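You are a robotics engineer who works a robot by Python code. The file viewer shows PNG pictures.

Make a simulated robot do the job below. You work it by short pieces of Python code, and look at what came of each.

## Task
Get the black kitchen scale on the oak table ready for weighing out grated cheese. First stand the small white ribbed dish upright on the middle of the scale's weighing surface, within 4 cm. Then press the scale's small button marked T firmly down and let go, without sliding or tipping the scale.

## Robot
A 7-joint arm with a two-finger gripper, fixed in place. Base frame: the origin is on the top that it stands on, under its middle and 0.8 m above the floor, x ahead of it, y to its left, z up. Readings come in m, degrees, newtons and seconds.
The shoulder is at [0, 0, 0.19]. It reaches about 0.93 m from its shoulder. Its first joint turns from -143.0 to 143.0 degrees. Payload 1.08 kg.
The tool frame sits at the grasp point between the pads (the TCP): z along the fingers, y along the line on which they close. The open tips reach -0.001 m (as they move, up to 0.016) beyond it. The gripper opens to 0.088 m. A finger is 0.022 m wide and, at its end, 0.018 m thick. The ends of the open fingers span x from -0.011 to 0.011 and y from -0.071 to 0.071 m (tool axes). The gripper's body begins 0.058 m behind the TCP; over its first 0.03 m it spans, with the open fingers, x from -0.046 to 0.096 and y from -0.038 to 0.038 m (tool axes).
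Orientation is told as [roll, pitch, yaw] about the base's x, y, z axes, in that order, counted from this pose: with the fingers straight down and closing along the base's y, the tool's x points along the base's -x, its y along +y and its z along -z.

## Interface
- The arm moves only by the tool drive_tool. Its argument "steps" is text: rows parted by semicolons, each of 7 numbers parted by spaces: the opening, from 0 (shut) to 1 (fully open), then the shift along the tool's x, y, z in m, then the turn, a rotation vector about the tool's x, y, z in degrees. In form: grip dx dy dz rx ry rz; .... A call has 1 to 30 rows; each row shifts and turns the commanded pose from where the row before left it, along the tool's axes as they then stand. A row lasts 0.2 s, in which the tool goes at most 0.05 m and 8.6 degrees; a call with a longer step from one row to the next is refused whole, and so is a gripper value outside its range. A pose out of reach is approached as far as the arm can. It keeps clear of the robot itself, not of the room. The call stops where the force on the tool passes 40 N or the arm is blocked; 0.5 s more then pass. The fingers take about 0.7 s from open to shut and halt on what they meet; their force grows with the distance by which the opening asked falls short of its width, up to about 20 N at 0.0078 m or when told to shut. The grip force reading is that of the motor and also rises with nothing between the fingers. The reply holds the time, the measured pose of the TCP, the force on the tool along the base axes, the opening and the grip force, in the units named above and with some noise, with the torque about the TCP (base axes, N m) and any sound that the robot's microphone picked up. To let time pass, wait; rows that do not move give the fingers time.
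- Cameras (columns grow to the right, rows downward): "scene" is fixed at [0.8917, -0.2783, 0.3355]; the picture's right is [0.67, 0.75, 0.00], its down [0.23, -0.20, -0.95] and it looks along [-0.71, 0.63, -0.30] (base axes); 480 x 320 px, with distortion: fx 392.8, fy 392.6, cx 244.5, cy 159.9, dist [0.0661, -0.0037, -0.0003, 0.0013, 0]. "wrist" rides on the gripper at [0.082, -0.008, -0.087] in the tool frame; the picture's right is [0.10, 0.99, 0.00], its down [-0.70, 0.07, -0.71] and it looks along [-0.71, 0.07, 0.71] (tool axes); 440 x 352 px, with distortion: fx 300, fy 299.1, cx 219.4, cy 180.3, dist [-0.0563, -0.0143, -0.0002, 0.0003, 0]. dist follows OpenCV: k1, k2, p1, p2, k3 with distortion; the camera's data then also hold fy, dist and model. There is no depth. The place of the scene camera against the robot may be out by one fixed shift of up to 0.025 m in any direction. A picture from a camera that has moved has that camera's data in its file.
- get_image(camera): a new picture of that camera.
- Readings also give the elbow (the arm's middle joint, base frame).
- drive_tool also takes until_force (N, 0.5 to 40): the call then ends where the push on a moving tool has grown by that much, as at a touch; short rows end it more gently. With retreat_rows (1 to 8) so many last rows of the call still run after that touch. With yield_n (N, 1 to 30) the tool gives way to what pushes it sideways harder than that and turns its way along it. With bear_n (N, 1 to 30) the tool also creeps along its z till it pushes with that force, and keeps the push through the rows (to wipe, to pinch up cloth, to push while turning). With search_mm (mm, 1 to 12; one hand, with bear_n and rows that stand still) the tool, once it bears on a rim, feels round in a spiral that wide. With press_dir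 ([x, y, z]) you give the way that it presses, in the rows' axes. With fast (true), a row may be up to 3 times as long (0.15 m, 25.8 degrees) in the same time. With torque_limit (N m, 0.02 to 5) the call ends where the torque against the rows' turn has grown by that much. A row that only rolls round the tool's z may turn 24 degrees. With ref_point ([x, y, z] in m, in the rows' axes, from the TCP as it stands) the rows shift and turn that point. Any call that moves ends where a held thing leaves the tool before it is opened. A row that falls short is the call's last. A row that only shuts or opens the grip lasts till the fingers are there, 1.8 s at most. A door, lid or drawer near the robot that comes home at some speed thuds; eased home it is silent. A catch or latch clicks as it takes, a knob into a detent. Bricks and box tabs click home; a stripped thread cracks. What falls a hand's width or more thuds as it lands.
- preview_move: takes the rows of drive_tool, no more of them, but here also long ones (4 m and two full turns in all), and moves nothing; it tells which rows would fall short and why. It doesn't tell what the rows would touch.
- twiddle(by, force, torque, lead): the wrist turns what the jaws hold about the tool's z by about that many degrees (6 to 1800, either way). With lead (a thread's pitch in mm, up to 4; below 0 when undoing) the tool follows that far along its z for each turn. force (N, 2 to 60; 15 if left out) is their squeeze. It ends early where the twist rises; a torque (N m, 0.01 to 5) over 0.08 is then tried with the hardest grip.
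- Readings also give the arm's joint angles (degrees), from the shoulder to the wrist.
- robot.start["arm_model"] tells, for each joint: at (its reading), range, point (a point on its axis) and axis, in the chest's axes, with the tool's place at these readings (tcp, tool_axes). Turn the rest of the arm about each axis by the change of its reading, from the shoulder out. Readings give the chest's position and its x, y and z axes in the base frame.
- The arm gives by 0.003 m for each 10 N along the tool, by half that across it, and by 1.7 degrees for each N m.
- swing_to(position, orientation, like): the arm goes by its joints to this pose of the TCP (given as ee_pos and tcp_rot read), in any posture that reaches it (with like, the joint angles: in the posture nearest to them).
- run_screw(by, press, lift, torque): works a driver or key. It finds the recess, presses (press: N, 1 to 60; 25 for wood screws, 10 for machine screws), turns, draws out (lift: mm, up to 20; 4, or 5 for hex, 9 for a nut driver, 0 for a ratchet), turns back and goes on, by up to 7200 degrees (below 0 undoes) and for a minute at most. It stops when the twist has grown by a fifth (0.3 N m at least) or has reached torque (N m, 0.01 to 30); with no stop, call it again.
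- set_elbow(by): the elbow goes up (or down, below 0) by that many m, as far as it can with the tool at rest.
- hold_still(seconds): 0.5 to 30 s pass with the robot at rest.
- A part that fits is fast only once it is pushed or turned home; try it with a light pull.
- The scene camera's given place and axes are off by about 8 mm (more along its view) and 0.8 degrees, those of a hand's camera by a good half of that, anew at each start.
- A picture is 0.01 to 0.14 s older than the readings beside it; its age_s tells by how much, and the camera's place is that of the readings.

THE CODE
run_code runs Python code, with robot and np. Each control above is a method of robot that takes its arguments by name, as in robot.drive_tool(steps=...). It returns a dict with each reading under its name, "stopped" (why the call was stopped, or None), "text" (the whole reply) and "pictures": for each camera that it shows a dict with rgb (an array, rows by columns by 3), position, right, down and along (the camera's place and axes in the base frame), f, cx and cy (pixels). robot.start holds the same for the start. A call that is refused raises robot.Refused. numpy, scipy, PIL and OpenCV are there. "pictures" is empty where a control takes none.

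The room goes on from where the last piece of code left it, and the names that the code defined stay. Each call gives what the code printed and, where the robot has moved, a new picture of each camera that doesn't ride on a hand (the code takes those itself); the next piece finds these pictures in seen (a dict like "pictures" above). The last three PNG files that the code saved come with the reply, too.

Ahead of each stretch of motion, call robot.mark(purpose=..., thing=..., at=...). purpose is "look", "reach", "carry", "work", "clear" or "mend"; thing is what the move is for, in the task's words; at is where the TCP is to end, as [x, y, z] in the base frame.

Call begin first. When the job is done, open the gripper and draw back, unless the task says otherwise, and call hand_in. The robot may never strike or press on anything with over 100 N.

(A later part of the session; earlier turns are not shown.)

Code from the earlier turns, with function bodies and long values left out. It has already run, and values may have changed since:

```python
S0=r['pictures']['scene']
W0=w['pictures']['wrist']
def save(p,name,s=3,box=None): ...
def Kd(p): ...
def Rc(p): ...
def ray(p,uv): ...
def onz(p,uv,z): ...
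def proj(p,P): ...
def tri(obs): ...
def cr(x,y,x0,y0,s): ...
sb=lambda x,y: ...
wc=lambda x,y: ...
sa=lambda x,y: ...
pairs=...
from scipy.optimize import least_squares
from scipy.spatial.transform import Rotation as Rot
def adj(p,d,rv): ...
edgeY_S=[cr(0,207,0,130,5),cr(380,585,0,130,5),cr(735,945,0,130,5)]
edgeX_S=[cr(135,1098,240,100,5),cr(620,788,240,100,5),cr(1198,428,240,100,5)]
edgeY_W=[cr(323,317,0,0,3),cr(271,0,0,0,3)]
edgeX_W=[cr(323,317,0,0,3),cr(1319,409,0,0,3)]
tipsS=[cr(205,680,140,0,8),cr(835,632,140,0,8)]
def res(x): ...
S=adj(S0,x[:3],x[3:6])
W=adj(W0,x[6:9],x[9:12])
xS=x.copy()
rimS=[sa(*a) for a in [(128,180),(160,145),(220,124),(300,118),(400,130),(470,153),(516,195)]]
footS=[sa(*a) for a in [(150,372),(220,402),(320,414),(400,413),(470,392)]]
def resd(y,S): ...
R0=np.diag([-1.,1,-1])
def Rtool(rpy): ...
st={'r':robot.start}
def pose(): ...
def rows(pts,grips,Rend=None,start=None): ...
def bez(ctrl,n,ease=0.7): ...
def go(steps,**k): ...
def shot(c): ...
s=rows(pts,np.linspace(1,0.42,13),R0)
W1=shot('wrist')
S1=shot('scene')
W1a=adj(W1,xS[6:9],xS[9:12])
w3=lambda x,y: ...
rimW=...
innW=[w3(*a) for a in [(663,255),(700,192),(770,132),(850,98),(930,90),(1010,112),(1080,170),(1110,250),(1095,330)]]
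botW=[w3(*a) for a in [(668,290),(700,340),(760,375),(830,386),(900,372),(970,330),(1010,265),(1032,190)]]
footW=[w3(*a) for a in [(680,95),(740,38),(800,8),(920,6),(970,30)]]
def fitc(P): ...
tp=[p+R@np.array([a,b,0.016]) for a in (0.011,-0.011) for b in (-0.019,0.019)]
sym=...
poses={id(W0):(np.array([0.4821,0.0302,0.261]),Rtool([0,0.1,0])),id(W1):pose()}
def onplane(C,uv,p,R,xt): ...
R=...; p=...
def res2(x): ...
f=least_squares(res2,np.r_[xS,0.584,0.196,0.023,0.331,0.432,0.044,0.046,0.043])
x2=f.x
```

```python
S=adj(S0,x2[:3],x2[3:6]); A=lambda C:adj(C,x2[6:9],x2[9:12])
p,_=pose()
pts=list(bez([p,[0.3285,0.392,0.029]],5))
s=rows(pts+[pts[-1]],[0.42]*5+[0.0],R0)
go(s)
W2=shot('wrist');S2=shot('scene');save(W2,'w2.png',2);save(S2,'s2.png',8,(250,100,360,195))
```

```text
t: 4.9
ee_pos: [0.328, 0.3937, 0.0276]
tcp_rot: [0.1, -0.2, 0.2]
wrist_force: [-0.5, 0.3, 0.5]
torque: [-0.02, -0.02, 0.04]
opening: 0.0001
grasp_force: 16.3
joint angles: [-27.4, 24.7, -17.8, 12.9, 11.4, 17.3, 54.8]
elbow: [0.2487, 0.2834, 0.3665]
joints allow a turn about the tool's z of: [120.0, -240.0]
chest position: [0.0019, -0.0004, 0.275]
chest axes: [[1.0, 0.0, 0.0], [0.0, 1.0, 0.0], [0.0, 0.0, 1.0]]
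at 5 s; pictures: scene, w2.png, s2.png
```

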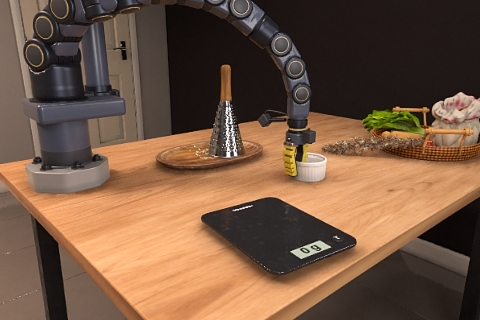

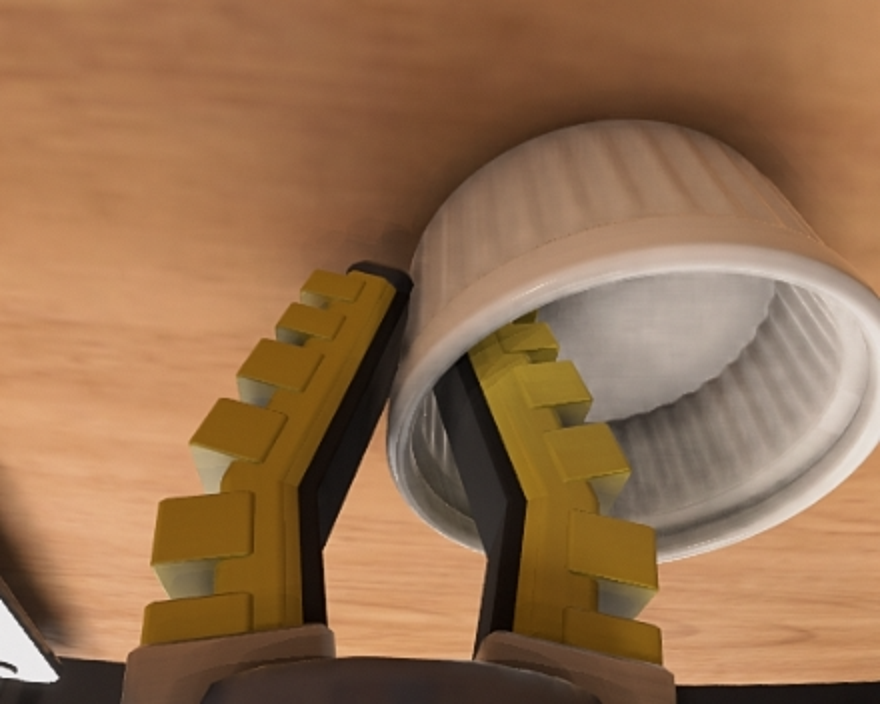

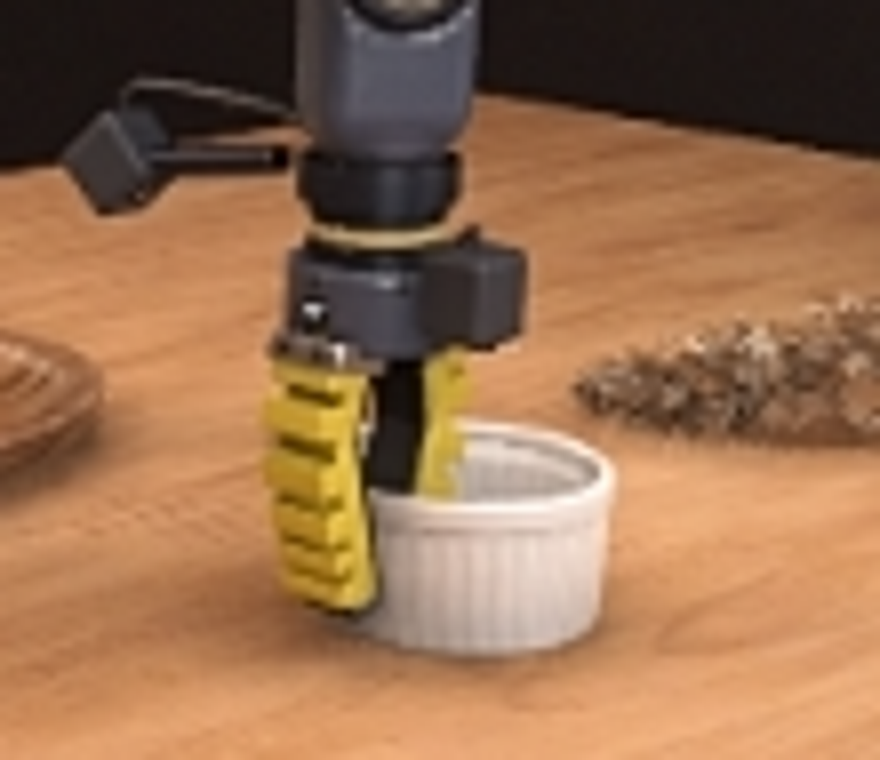

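```python
robot.mark(purpose='carry',thing='small white ribbed dish',at=[0.489,0.108,0.048])
p,_=pose(); grasp_p=p.copy()
pts=bez([p,p+[0,0,0.05],p+[0.008,-0.014,0.07]],6)
go(rows(pts,0.0,R0))
W3=shot('wrist');S3=shot('scene');save(W3,'w3.png',2);save(S3,'s3.png',8,(250,80,360,195))
```

```text
t: 6.6
ee_pos: [0.3349, 0.3819, 0.0986]
tcp_rot: [-0.1, -0.2, 0.3]
wrist_force: [-0.1, 0.0, -1.5]
torque: [-0.09, -0.01, -0.04]
opening: 0.0001
grasp_force: 15.8
joint angles: [-27.7, 20.8, -17.1, 14.2, 17.6, 19.3, 49.0]
elbow: [0.2398, 0.2712, 0.4271]
joints allow a turn about the tool's z of: [120.0, -230.0]
chest position: [0.0019, -0.0004, 0.275]
chest axes: [[1.0, 0.0, 0.0], [0.0, 1.0, 0.0], [0.0, 0.0, 1.0]]
at 7 s; pictures: scene, w3.png, s3.png
```

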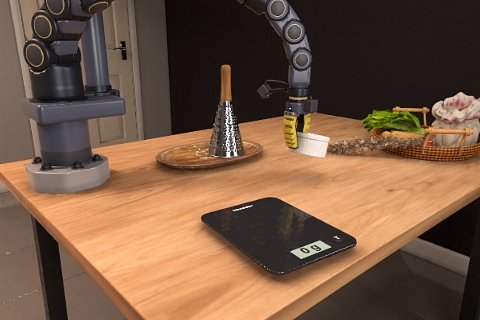

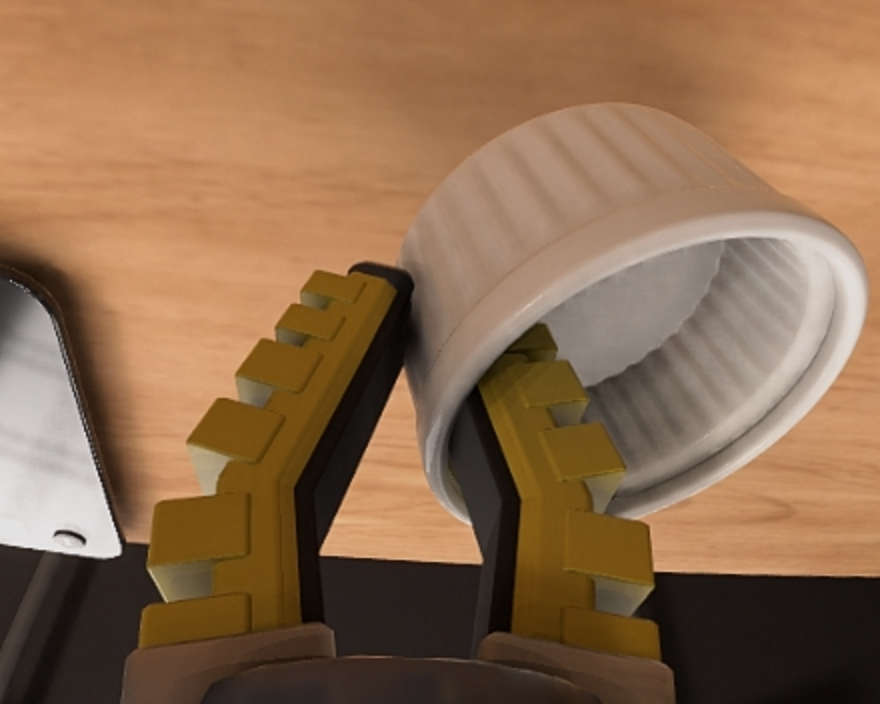

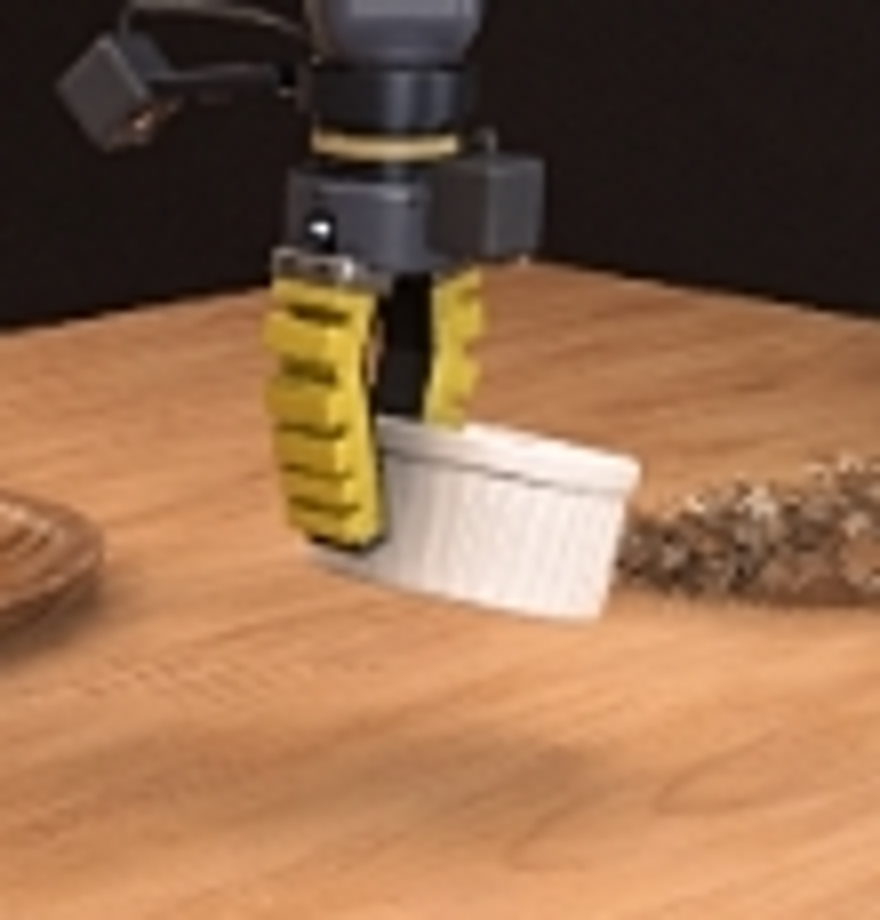

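```python
w2=lambda x,y:cr(x,y,0,0,2)
rim3=[w2(*a) for a in [(425,470),(440,503),(466,522),(640,513),(720,480),(790,425),(845,350),(866,285),(850,240),(810,214),(750,207),(680,220),(600,252),(520,305),(450,385)]]
foot3=[w2(*a) for a in [(420,215),(470,160),(530,120),(600,102),(650,108)]]
rim2=[w2(*a) for a in [(386,450),(398,498),(430,528),(475,551),(680,557),(760,530),(830,488),(875,440),(875,290),(820,258),(730,244),(640,247),(550,272),(470,315),(410,375)]]
foot2=[w2(*a) for a in [(430,225),(480,168),(550,132),(620,120),(690,130)]]
def fitdish(C,rim,foot,c0):
    def rs(y):
        n=Rot.from_rotvec([y[3],y[4],0]).apply([0,0,1]); r=[]
        for L,h,Rr in ((rim,0.0456,0.0454),(foot,0.002,0.0434)):
            c=y[:3]+n*h
            for u in L:
                o,v=ray(C,u); P=o+v*((c-o)@n)/(v@n); r.append(np.linalg.norm(P-c)-Rr)
        return r
    g=least_squares(rs,[*c0,0,0]); return g.x[:3],np.degrees(g.x[3:]),np.std(g.fun)
print(fitdish(A(W2),rim2,foot2,[0.328,0.434,0]))
d3=fitdish(A(W3),rim3,foot3,[0.335,0.42,0.06]);print(d3)
print('T',tri([(A(W0),wc(*pairs['T'][1])),(A(W3),w2(68,540)),(S,sb(*pairs['T'][0]))]))
cs=[onz(S,sb(*a),x2[12]) for a in [(45,190),(575,30),(1195,360),(605,610)]];print(cs,np.mean(cs,0))
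```

```text
(array([0.3298, 0.4357, 0.0008]), array([-0.6359, -0.8176]), np.float64(0.00027099673560699786))
(array([0.3391, 0.4182, 0.0614]), array([-14.3389,  -1.1463]), np.float64(0.0005611163098734597))
T (array([0.5807, 0.1996, 0.0212]), [np.float64(0.0005659073385568258), np.float64(0.0006472474877341265), np.float64(0.0005037584160453508)])
[array([0.3765, 0.0793, 0.0195]), array([0.3901, 0.2528, 0.0195]), array([0.6092, 0.2204, 0.0195]), array([0.5897, 0.0546, 0.0195])] [0.4914 0.1518 0.0195]
at 7 s; pictures: none, as the robot has not moved
```

```python
p,R=pose(); dt=R.T@(d3[0]-p)
Rp=Rtool([13.5,0.7,0]); goal=np.array([0.487,0.1525,0.0195])
tcp_place=goal-Rp@dt; print(tcp_place)
above=tcp_place+[0,0,0.010]
pts=bez([p,p+[0.06,-0.10,0.02],above+[-0.01,0.015,0.06],above],14)
s=rows(pts,0.0,Rp)
pv=robot.preview_move(steps=s);print(pv['text'])
if 'every row' in pv['text']:
    robot.mark(purpose='carry',thing='small white ribbed dish',at=[float(v) for v in tcp_place])
    go(s)
    W4=shot('wrist');S4=shot('scene');save(W4,'w4.png',2);save(S4,'s4.png',6,(185,120,370,285))
```

```text
[0.4831 0.1085 0.0472]
every row is in reach
t: 9.8
ee_pos: [0.4823, 0.1042, 0.0566]
tcp_rot: [13.5, 0.9, -0.5]
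wrist_force: [0.1, 0.3, -3.0]
torque: [-0.08, 0.01, 0.04]
opening: 0.0001
grasp_force: 16.4
joint angles: [-11.4, 21.7, 5.0, 17.8, 13.4, 14.8, -6.6]
elbow: [0.3701, 0.0348, 0.4065]
joints allow a turn about the tool's z of: [180.0, -160.0]
chest position: [0.0019, -0.0004, 0.275]
chest axes: [[1.0, 0.0, 0.0], [0.0, 1.0, 0.0], [0.0, 0.0, 1.0]]
at 10 s; pictures: scene, w4.png, s4.png
```

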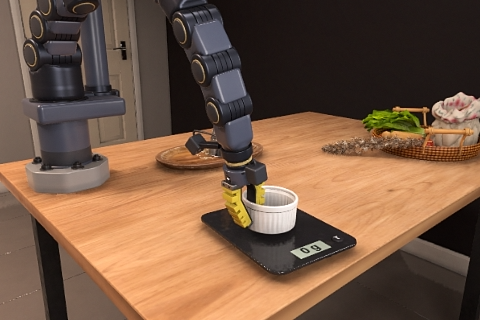

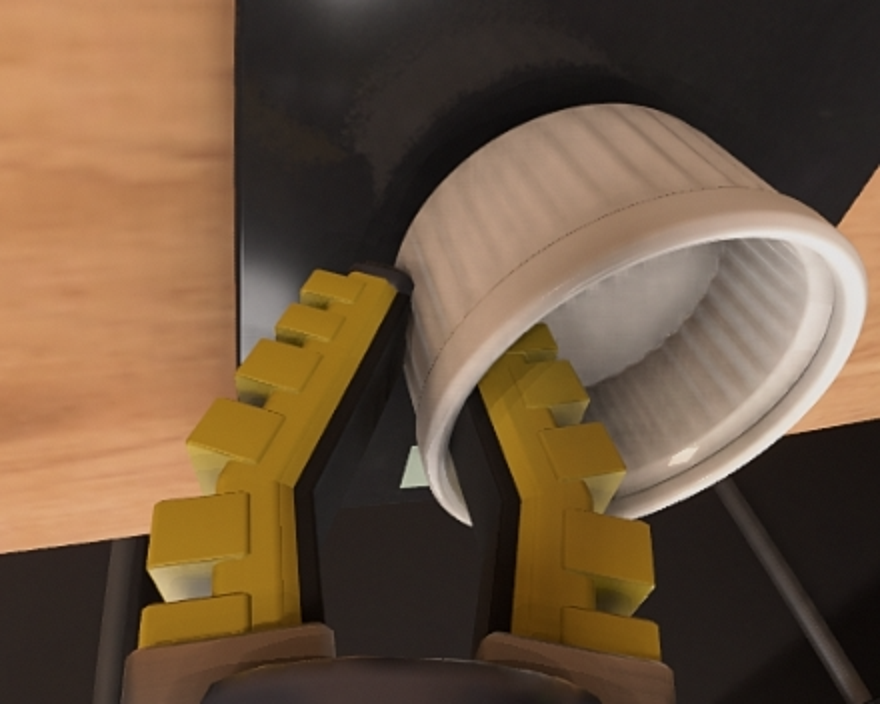

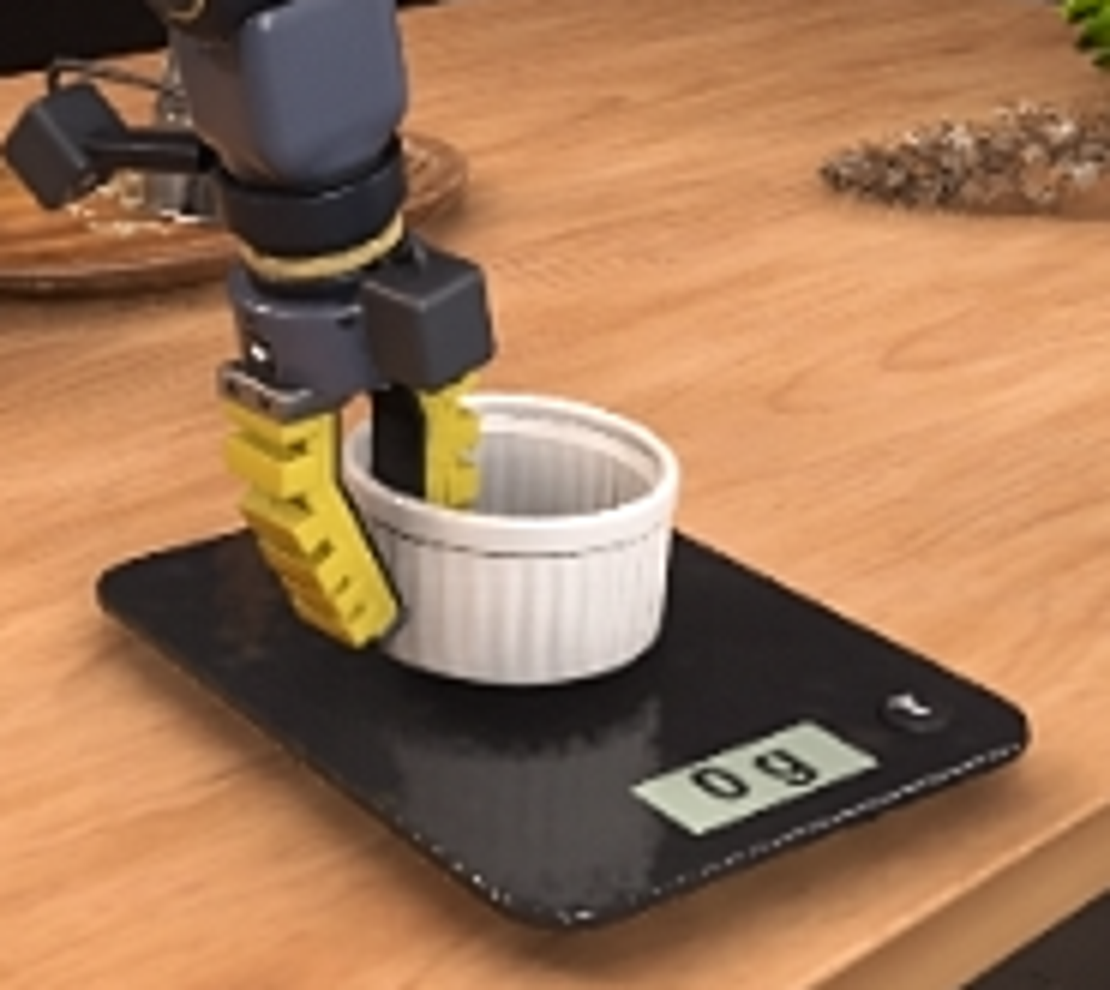

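```python
p,R=pose()
dz=np.cumsum([0.003,0.0025,0.0015,0.0012,0.0012,0.001,0.001,0.001,0.001])
dy=np.cumsum([0.0015,0.001,0,0,0,0,0,0,0])
pts=[p+[0,b,-a] for a,b in zip(dz,dy)]
r=go(rows(pts,0.0),until_force=3.0);print(r['stopped'])
S5=shot('scene');save(S5,'s5.png',6,(185,120,370,285))
```

```text
t: 11.8
ee_pos: [0.4812, 0.1073, 0.0461]
tcp_rot: [13.5, 0.9, -0.5]
wrist_force: [0.5, 0.1, -1.2]
torque: [-0.06, -0.01, 0.02]
opening: 0.0001
grasp_force: 16.4
joint angles: [-11.9, 22.2, 5.1, 17.6, 13.8, 14.5, -6.9]
elbow: [0.3734, 0.0415, 0.399]
joints allow a turn about the tool's z of: [180.0, -160.0]
chest position: [0.0019, -0.0004, 0.275]
chest axes: [[1.0, 0.0, 0.0], [0.0, 1.0, 0.0], [0.0, 0.0, 1.0]]
stopped in row 7: the force on the tool changed by as much as was asked; the commanded pose now lies on the row's line, as far along as the tool got
stopped in row 7: the force on the tool changed by as much as was asked; the commanded pose now lies on the row's line, as far along as the tool got
at 12 s; pictures: scene, s5.png
```

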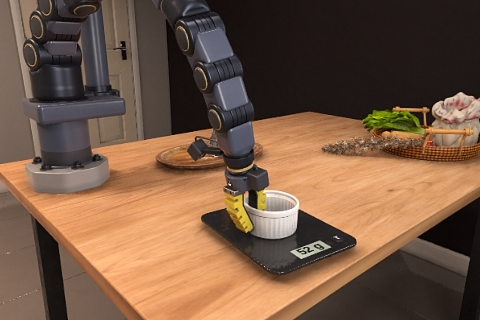

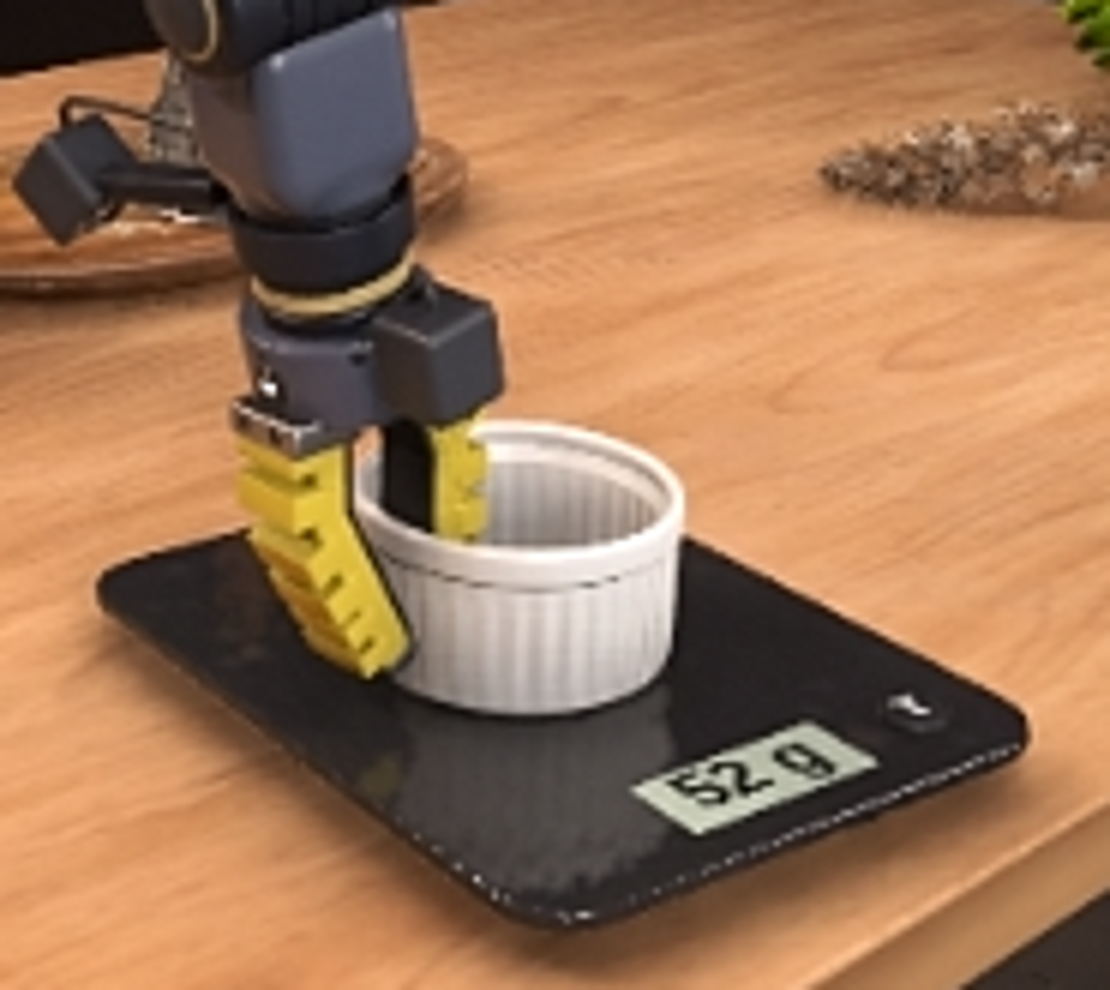

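```python
p,R=pose()
robot.mark(purpose='clear',thing='small white ribbed dish',at=[float(p[0]),float(p[1]),0.10])
pts=[p]+list(bez([p,p+[0,-0.001,0.054]],4))
r=go(rows(pts,0.3))
S6=shot('scene');save(S6,'s6.png',6,(185,120,370,285))
if r['stopped'] is None and abs(r['wrist_force'][2])<1.5:
    p,R=pose(); T=np.array([0.5806,0.1994,0.0212])
    robot.mark(purpose='reach',thing="scale's button marked T",at=[0.5806,0.1994,0.04])
    pts=bez([p,p+[0.03,0.025,0.012],[0.578,0.197,0.11],[T[0],T[1],0.075]],7)
    go(rows(pts,[0.3,0.2,0.1,0,0,0,0],R0))
    W7=shot('wrist');S7=shot('scene');save(W7,'w7.png',3);save(S7,'s7.png',6,(205,120,390,285))
```

```text
t: 13.4
ee_pos: [0.4819, 0.1067, 0.1022]
tcp_rot: [13.4, 0.9, -0.5]
wrist_force: [0.3, -0.1, 0.1]
torque: [0.01, -0.01, 0.01]
opening: 0.0273
grasp_force: 4.0
joint angles: [-10.5, 19.6, 4.0, 18.1, 12.4, 16.4, -3.8]
elbow: [0.3591, 0.0339, 0.4445]
joints allow a turn about the tool's z of: [170.0, -170.0]
chest position: [0.0019, -0.0004, 0.275]
chest axes: [[1.0, 0.0, 0.0], [0.0, 1.0, 0.0], [0.0, 0.0, 1.0]]
t: 15.6
ee_pos: [0.5757, 0.1956, 0.0857]
tcp_rot: [2.0, 0.1, 0.2]
wrist_force: [-0.8, 0.0, -0.7]
torque: [0.01, -0.01, -0.01]
opening: 0.0001
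grasp_force: 10.7
joint angles: [-18.8, 35.0, 0.7, -7.6, 2.4, 34.9, 17.9]
elbow: [0.3972, 0.1279, 0.2979]
out of reach, approached as far as the arm can: row 7 (row 7: the arm can't take that pose from this posture; short by 0.013 m and 2.0 degrees)
joints allow a turn about the tool's z of: [150.0, -190.0]
chest position: [0.0019, -0.0004, 0.275]
chest axes: [[1.0, 0.0, 0.0], [0.0, 1.0, 0.0], [0.0, 0.0, 1.0]]
at 16 s; pictures: scene, s6.png, w7.png, s7.png
```

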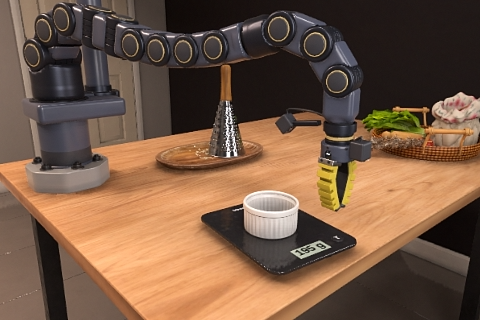

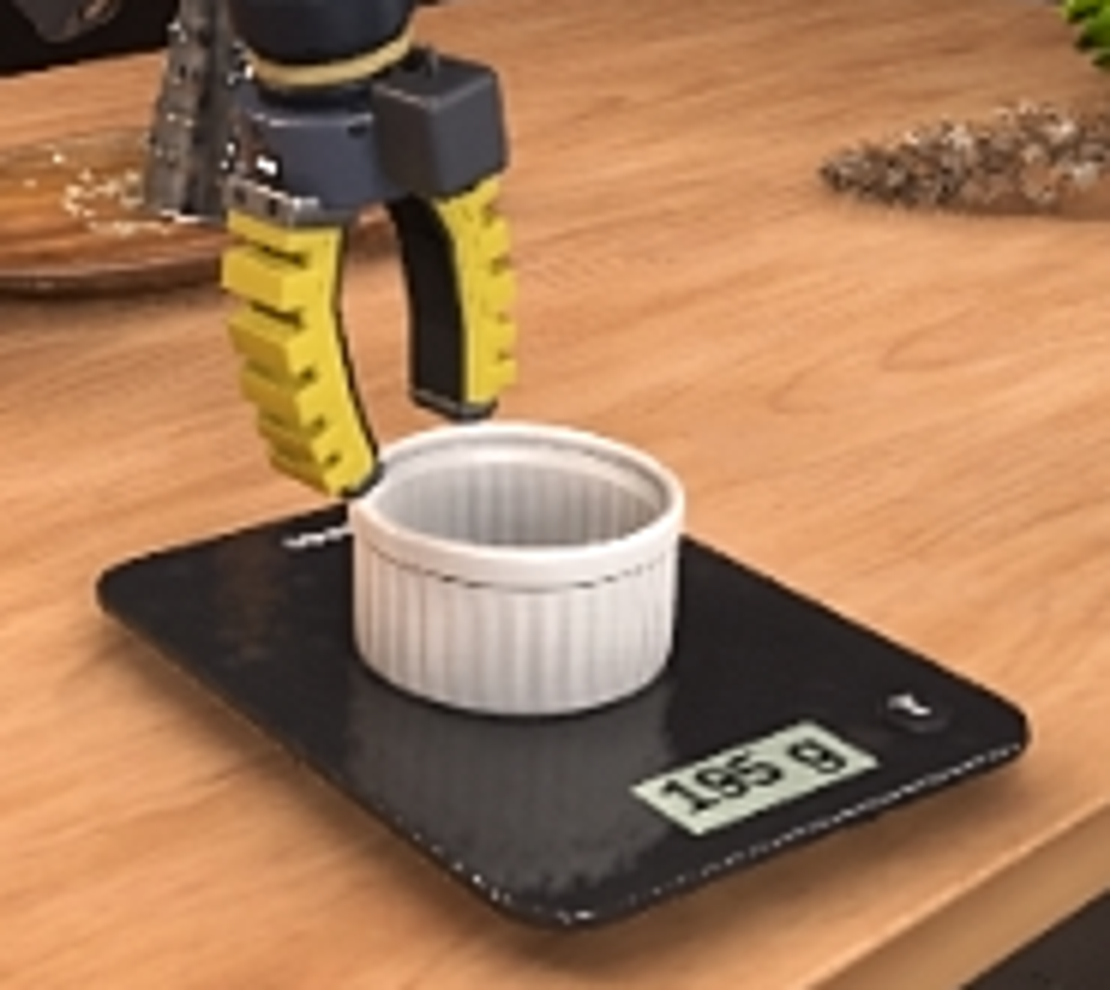

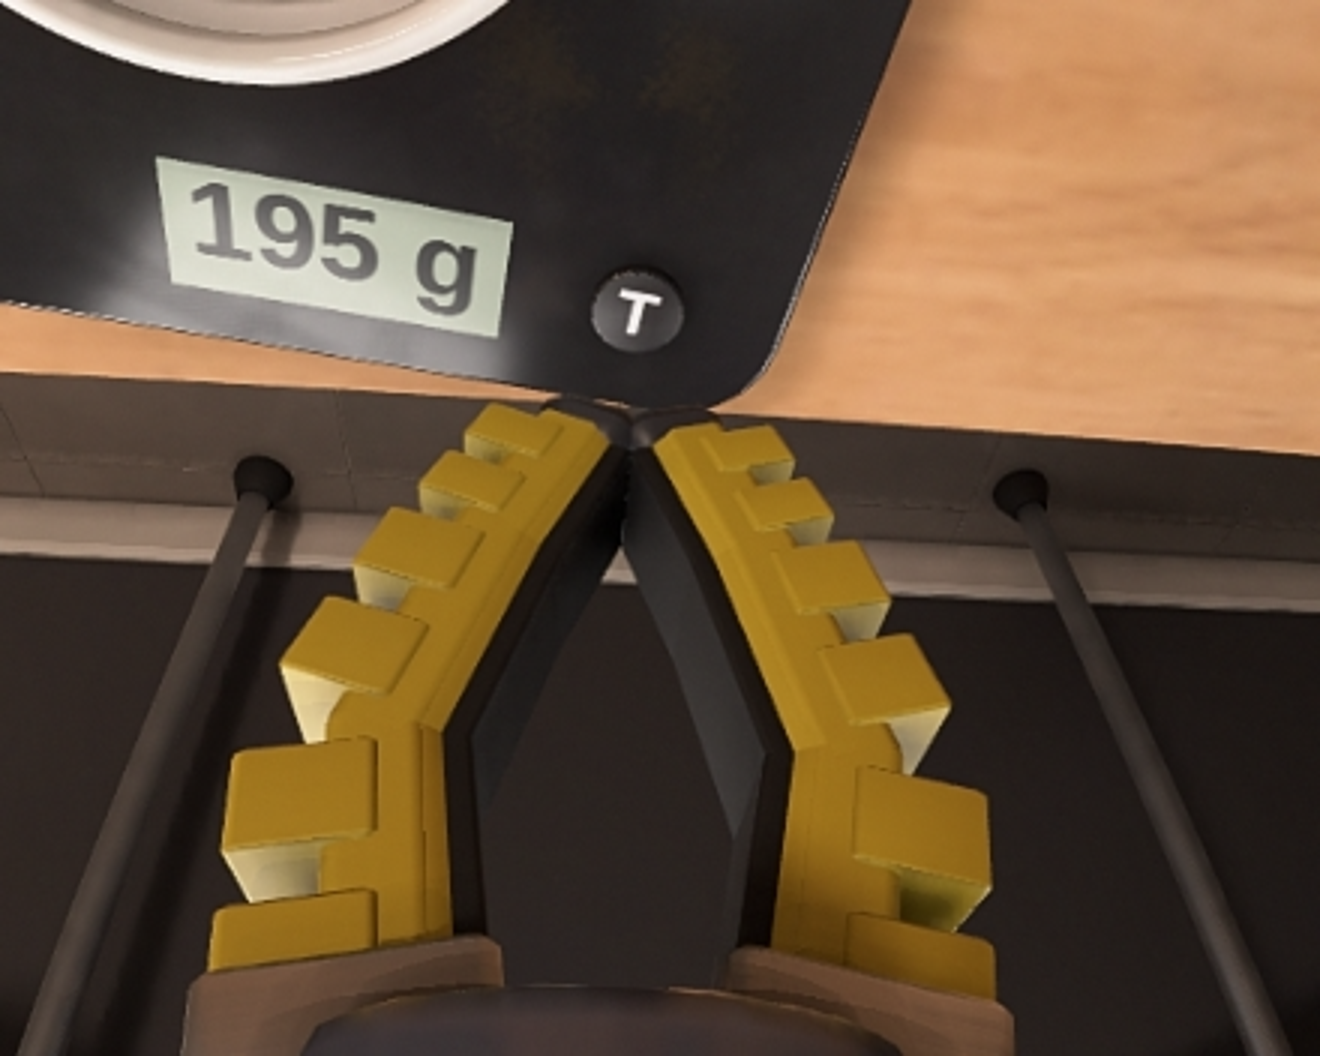

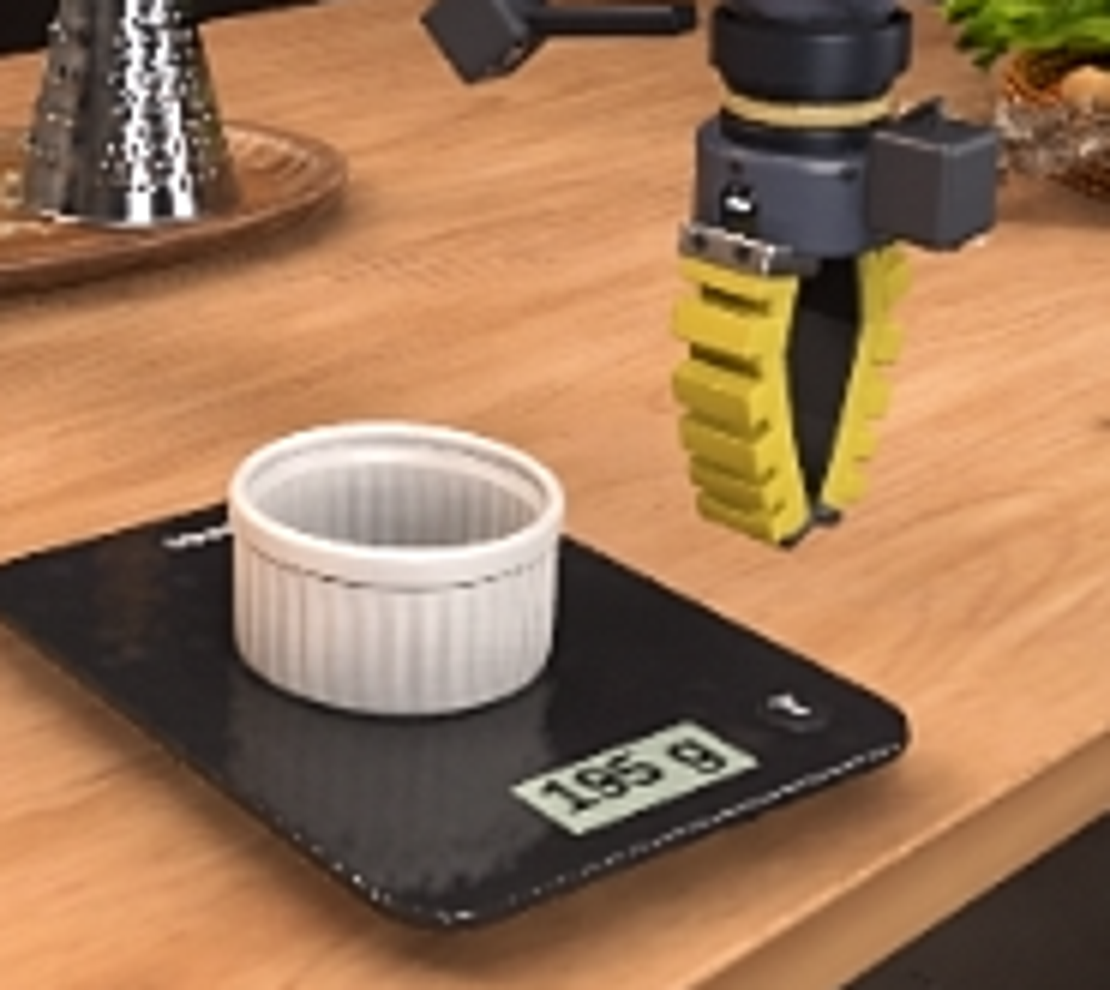

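```python
p,R=pose()
print('T',tri([(A(W0),wc(*pairs['T'][1])),(A(W3),w2(68,540)),(A(W7),w3(638,312)),(S,sb(*pairs['T'][0]))]))
for z in (0.02,0.022,0.024): print(onz(A(W7),w3(638,312),z),onz(A(W7),w3(592,312),z),onz(A(W7),w3(684,314),z))
print('tip',[onplane(A(W7),w3(*u),p,R,0.011) for u in [(630,447),(632,412),(560,398),(700,408)]],onplane(A(W7),w3(623,540),p,R,-0.011))
T=np.array([0.5806,0.1994,0.0212])
for roll,pitch in [(0,0),(0,-5),(0,-10),(3,-10),(0,-15),(5,-15),(0,-20),(0,-25)]:
    Rn=Rtool([roll,pitch,0]); tc=T-Rn@np.array([0,0,0.014])
    pts=list(bez([p,tc+[0,0,0.012]],4))
    s=rows(pts,0,Rn)+'; '+rows([tc-[0,0,0.006]],0,start=(pts[-1],Rn))
    print(roll,pitch,Rn[:,2],robot.preview_move(steps=s))
```

```text
T (array([0.5809, 0.1994, 0.0213]), [np.float64(0.00037960447794977716), np.float64(0.0008491497138333291), np.float64(0.0005558809849727383), np.float64(0.0005804391127682582)])
[0.5821 0.199  0.02  ] [0.5828 0.1904 0.02  ] [0.5818 0.2078 0.02  ]
[0.5809 0.1989 0.022 ] [0.5816 0.1904 0.022 ] [0.5806 0.2075 0.022 ]
[0.5797 0.1988 0.024 ] [0.5805 0.1904 0.024 ] [0.5794 0.2072 0.024 ]
tip [array([ 0.011 , -0.0003,  0.0036]), array([ 0.011 , -0.0002,  0.0109]), array([ 0.011 , -0.0098,  0.0126]), array([0.011 , 0.0088, 0.013 ])] [-0.011   0.0003  0.0091]
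0 0 [ 0.  0. -1.] {'stopped': None, 'text': "would fall short: row 2, 3, 5 (row 2: the arm can't take that pose from this posture; short by 0.013 m and 0.0 degrees; no clear posture reaches the last pose from here; it does with the tool turned by [15.0, 0.0, 0.0] degrees about the base axes)", 'would fall short': "row 2, 3, 5 (row 2: the arm can't take that pose from this posture; short by 0.013 m and 0.0 degrees; no clear posture reaches the last pose from here; it does with the tool turned by [15.0, 0.0, 0.0] degrees about the base axes)", 'pictures': {}}
0 -5 [ 0.0872  0.     -0.9962] {'stopped': None, 'text': 'every row is in reach', 'every row is in reach': '', 'pictures': {}}
0 -10 [ 0.1736  0.     -0.9848] {'stopped': None, 'text': 'every row is in reach', 'every row is in reach': '', 'pictures': {}}
3 -10 [ 0.1734  0.0523 -0.9835] {'stopped': None, 'text': 'every row is in reach', 'every row is in reach': '', 'pictures': {}}
0 -15 [ 0.2588  0.     -0.9659] {'stopped': None, 'text': 'every row is in reach', 'every row is in reach': '', 'pictures': {}}
5 -15 [ 0.2578  0.0872 -0.9623] {'stopped': None, 'text': 'every row is in reach', 'every row is in reach': '', 'pictures': {}}
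0 -20 [ 0.342   0.     -0.9397] {'stopped': None, 'text': 'every row is in reach', 'every row is in reach': '', 'pictures': {}}
0 -25 [ 0.4226  0.     -0.9063] {'stopped': None, 'text': 'every row is in reach', 'every row is in reach': '', 'pictures': {}}
at 16 s; pictures: scene
```

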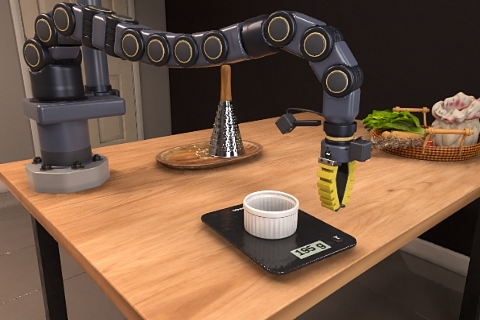

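```python
T=np.array([0.5809,0.1992,0.022]); Rn=Rtool([2,-8,0]); tipo=np.array([0.006,-0.002,0.013])
tc=T-Rn@tipo; print(tc)
p,R=pose()
pts=list(bez([p,tc+[0,0,0.018]],4))
s=rows(pts,0,Rn)
pv=robot.preview_move(steps=s+'; '+rows([tc-[0,0,0.008]],0,start=(pts[-1],Rn)));print(pv['text'])
if 'every row' in pv['text']:
    robot.mark(purpose='reach',thing="scale's button marked T",at=[float(v) for v in tc])
    go(s)
    W8=shot('wrist');S8=shot('scene');save(W8,'w8.png',3);save(S8,'s8.png',6,(205,120,390,285))
```

```text
[0.585  0.2007 0.0358]
every row is in reach
t: 16.8
ee_pos: [0.5858, 0.199, 0.0532]
tcp_rot: [1.9, -8.0, 0.2]
wrist_force: [0.9, 0.2, -0.5]
torque: [-0.03, 0.0, 0.02]
opening: 0.0001
grasp_force: 10.7
joint angles: [-19.5, 30.2, 0.3, 2.9, -0.9, 23.1, 19.0]
elbow: [0.3897, 0.1343, 0.3305]
joints allow a turn about the tool's z of: [160.0, -190.0]
chest position: [0.0019, -0.0004, 0.275]
chest axes: [[1.0, 0.0, 0.0], [0.0, 1.0, 0.0], [0.0, 0.0, 1.0]]
at 17 s; pictures: scene, w8.png, s8.png
```

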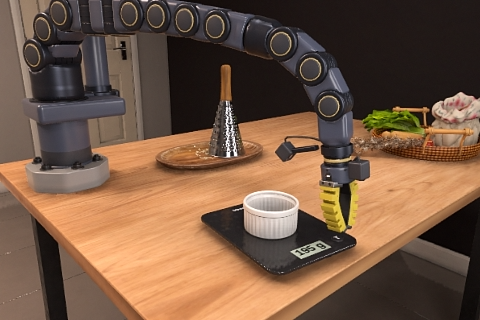

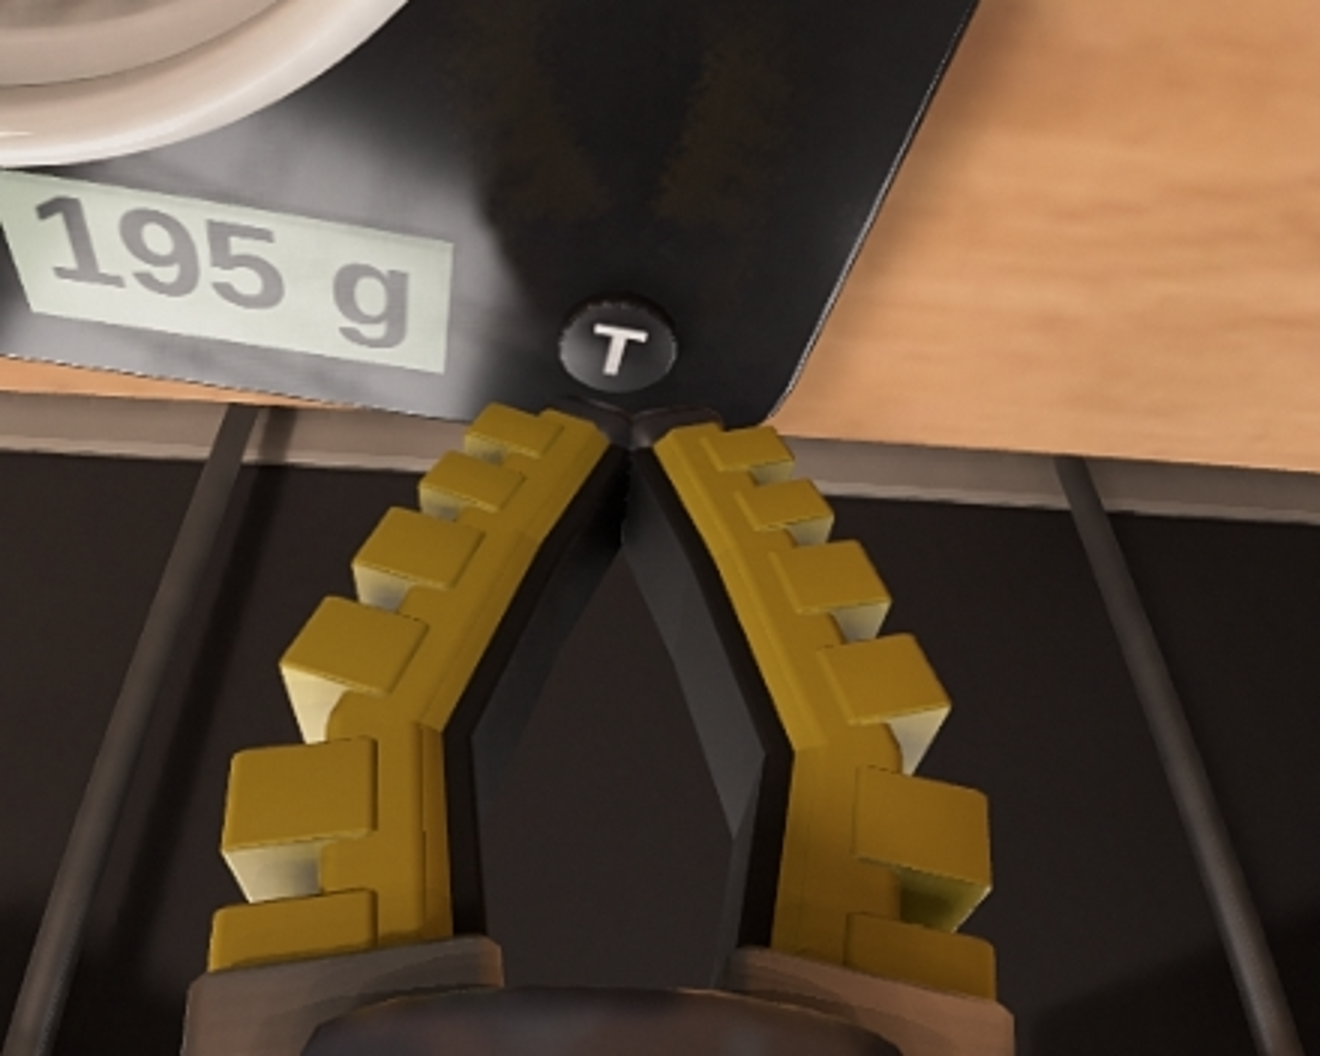

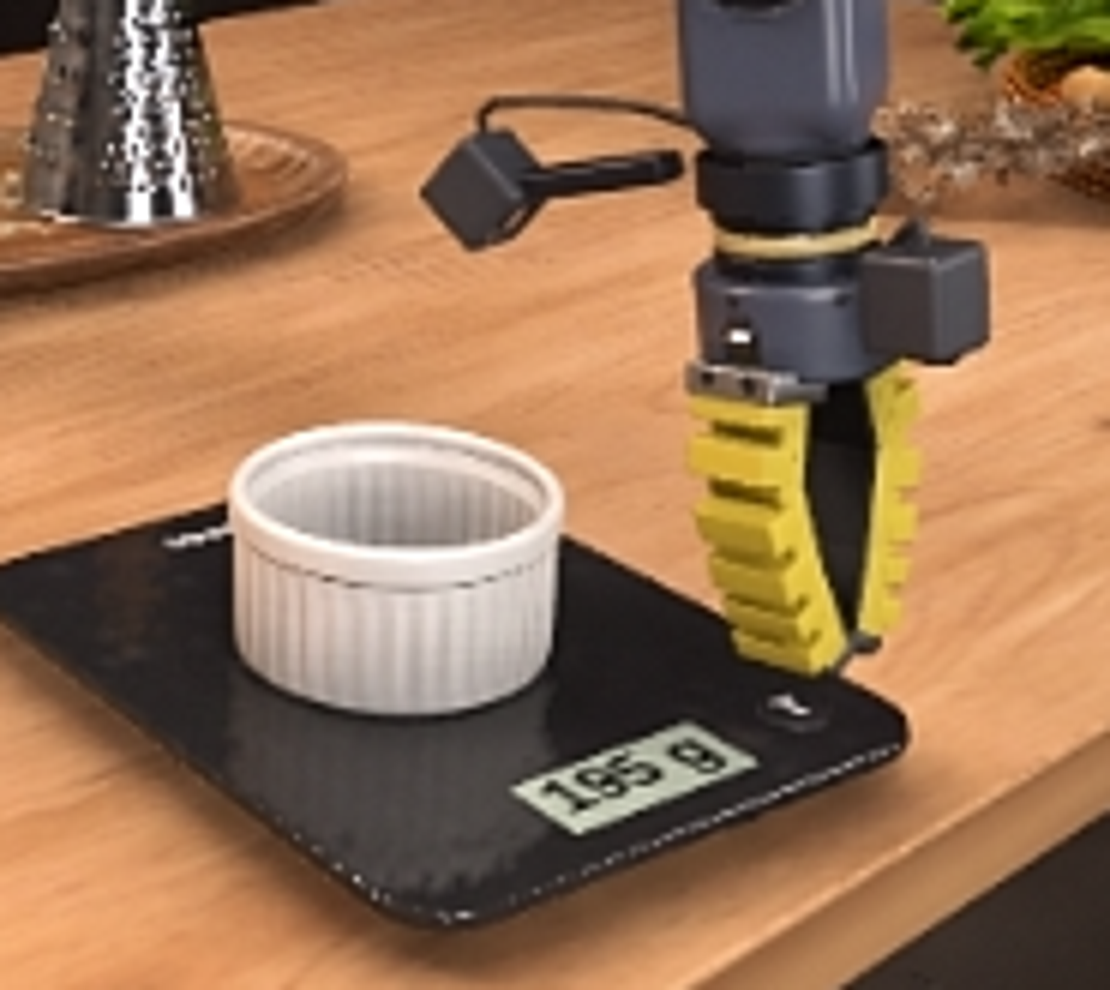

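```python
p,R=pose()
print(onz(A(W8),w3(618,349),0.022), p+R@tipo)
dz=np.cumsum([0.005,0.005,0.003,0.0015]+[0.001]*12)
q=np.array([0.5850,0.2000])
pts=[np.r_[p[:2]+(q-p[:2])*min(1,(i+1)/2),p[2]-d] for i,d in enumerate(dz)]
e=pts[-1]; pts+= [e,e+[0,0,0.006],e+[0,0,0.018],e+[0,0,0.03]]
s=rows(pts,0.0)
pv=robot.preview_move(steps=s);print(pv['text'])
if 'every row' in pv['text']:
    robot.mark(purpose='work',thing="scale's button marked T",at=[0.585,0.200,0.033])
    r=go(s,until_force=7.0,retreat_rows=4)
    W9=shot('wrist');S9=shot('scene');save(W9,'w9.png',2);save(S9,'s9.png',6,(185,120,370,285))
```

```text
[0.5794 0.1992 0.022 ] [0.5817 0.1974 0.0394]
every row is in reach
t: 21.0
ee_pos: [0.5846, 0.2014, 0.064]
tcp_rot: [1.9, -8.1, 0.2]
wrist_force: [0.3, 0.4, -0.5]
torque: [0.02, 0.0, -0.04]
opening: 0.0001
grasp_force: 10.3
joint angles: [-19.5, 29.5, 0.1, 3.5, -0.9, 23.1, 19.3]
elbow: [0.3905, 0.1359, 0.3443]
joints allow a turn about the tool's z of: [160.0, -200.0]
a touch in row 13; it went on from row 17
chest position: [0.0019, -0.0004, 0.275]
chest axes: [[1.0, 0.0, 0.0], [0.0, 1.0, 0.0], [0.0, 0.0, 1.0]]
heard: click
at 21 s; pictures: scene, w9.png, s9.png
```

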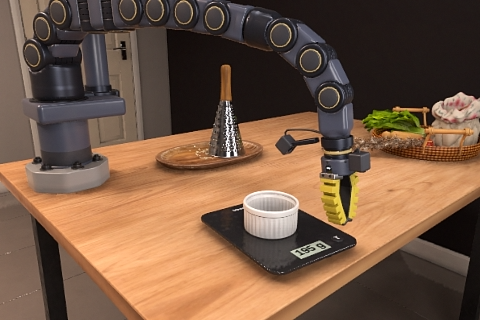

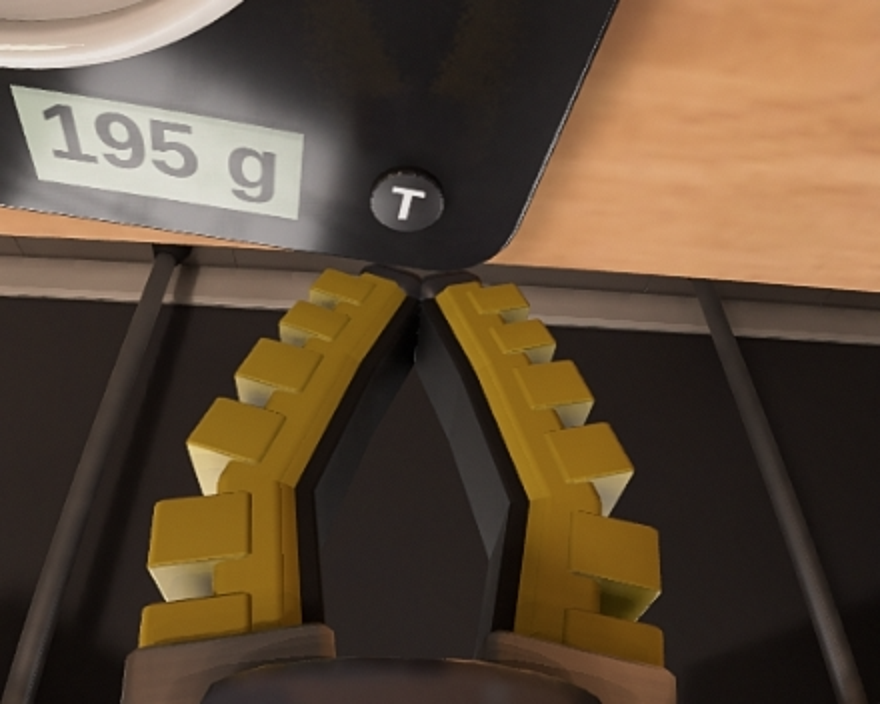

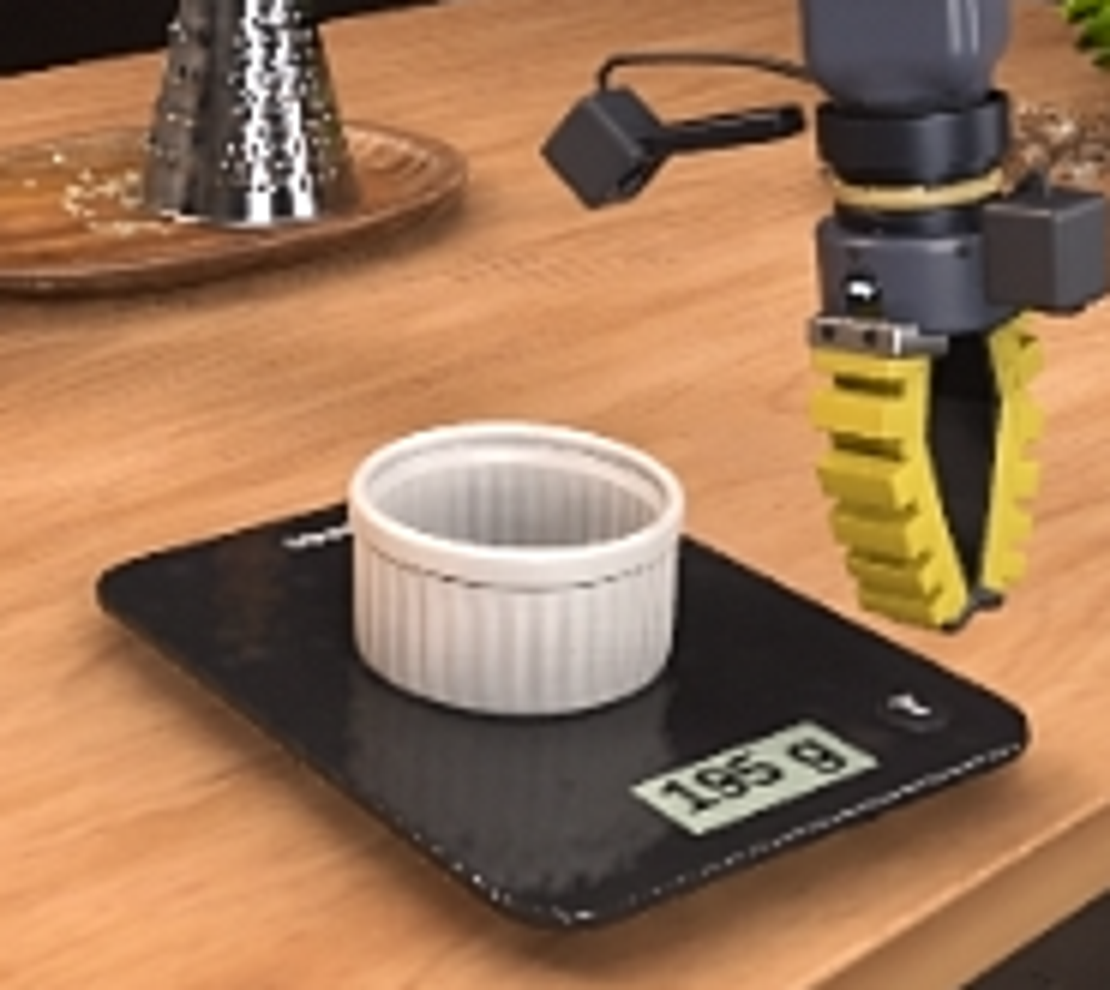

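```python
r=robot.hold_still(seconds=1.5);print(r['text']);st['r']=r
W10=shot('wrist');save(W10,'w10.png',2)
```

```text
t: 22.5
ee_pos: [0.5836, 0.2003, 0.0638]
tcp_rot: [1.9, -8.0, 0.2]
wrist_force: [-0.4, 0.2, 1.0]
mean force: [-0.09, -0.06, -0.08]
torque: [-0.03, -0.02, 0.0]
opening: 0.0001
grasp_force: 10.2
joint angles: [-19.5, 29.5, 0.1, 3.5, -0.9, 23.1, 19.3]
elbow: [0.3905, 0.1359, 0.3443]
chest position: [0.0019, -0.0004, 0.275]
chest axes: [[1.0, 0.0, 0.0], [0.0, 1.0, 0.0], [0.0, 0.0, 1.0]]
at 22 s; pictures: scene, w10.png
```

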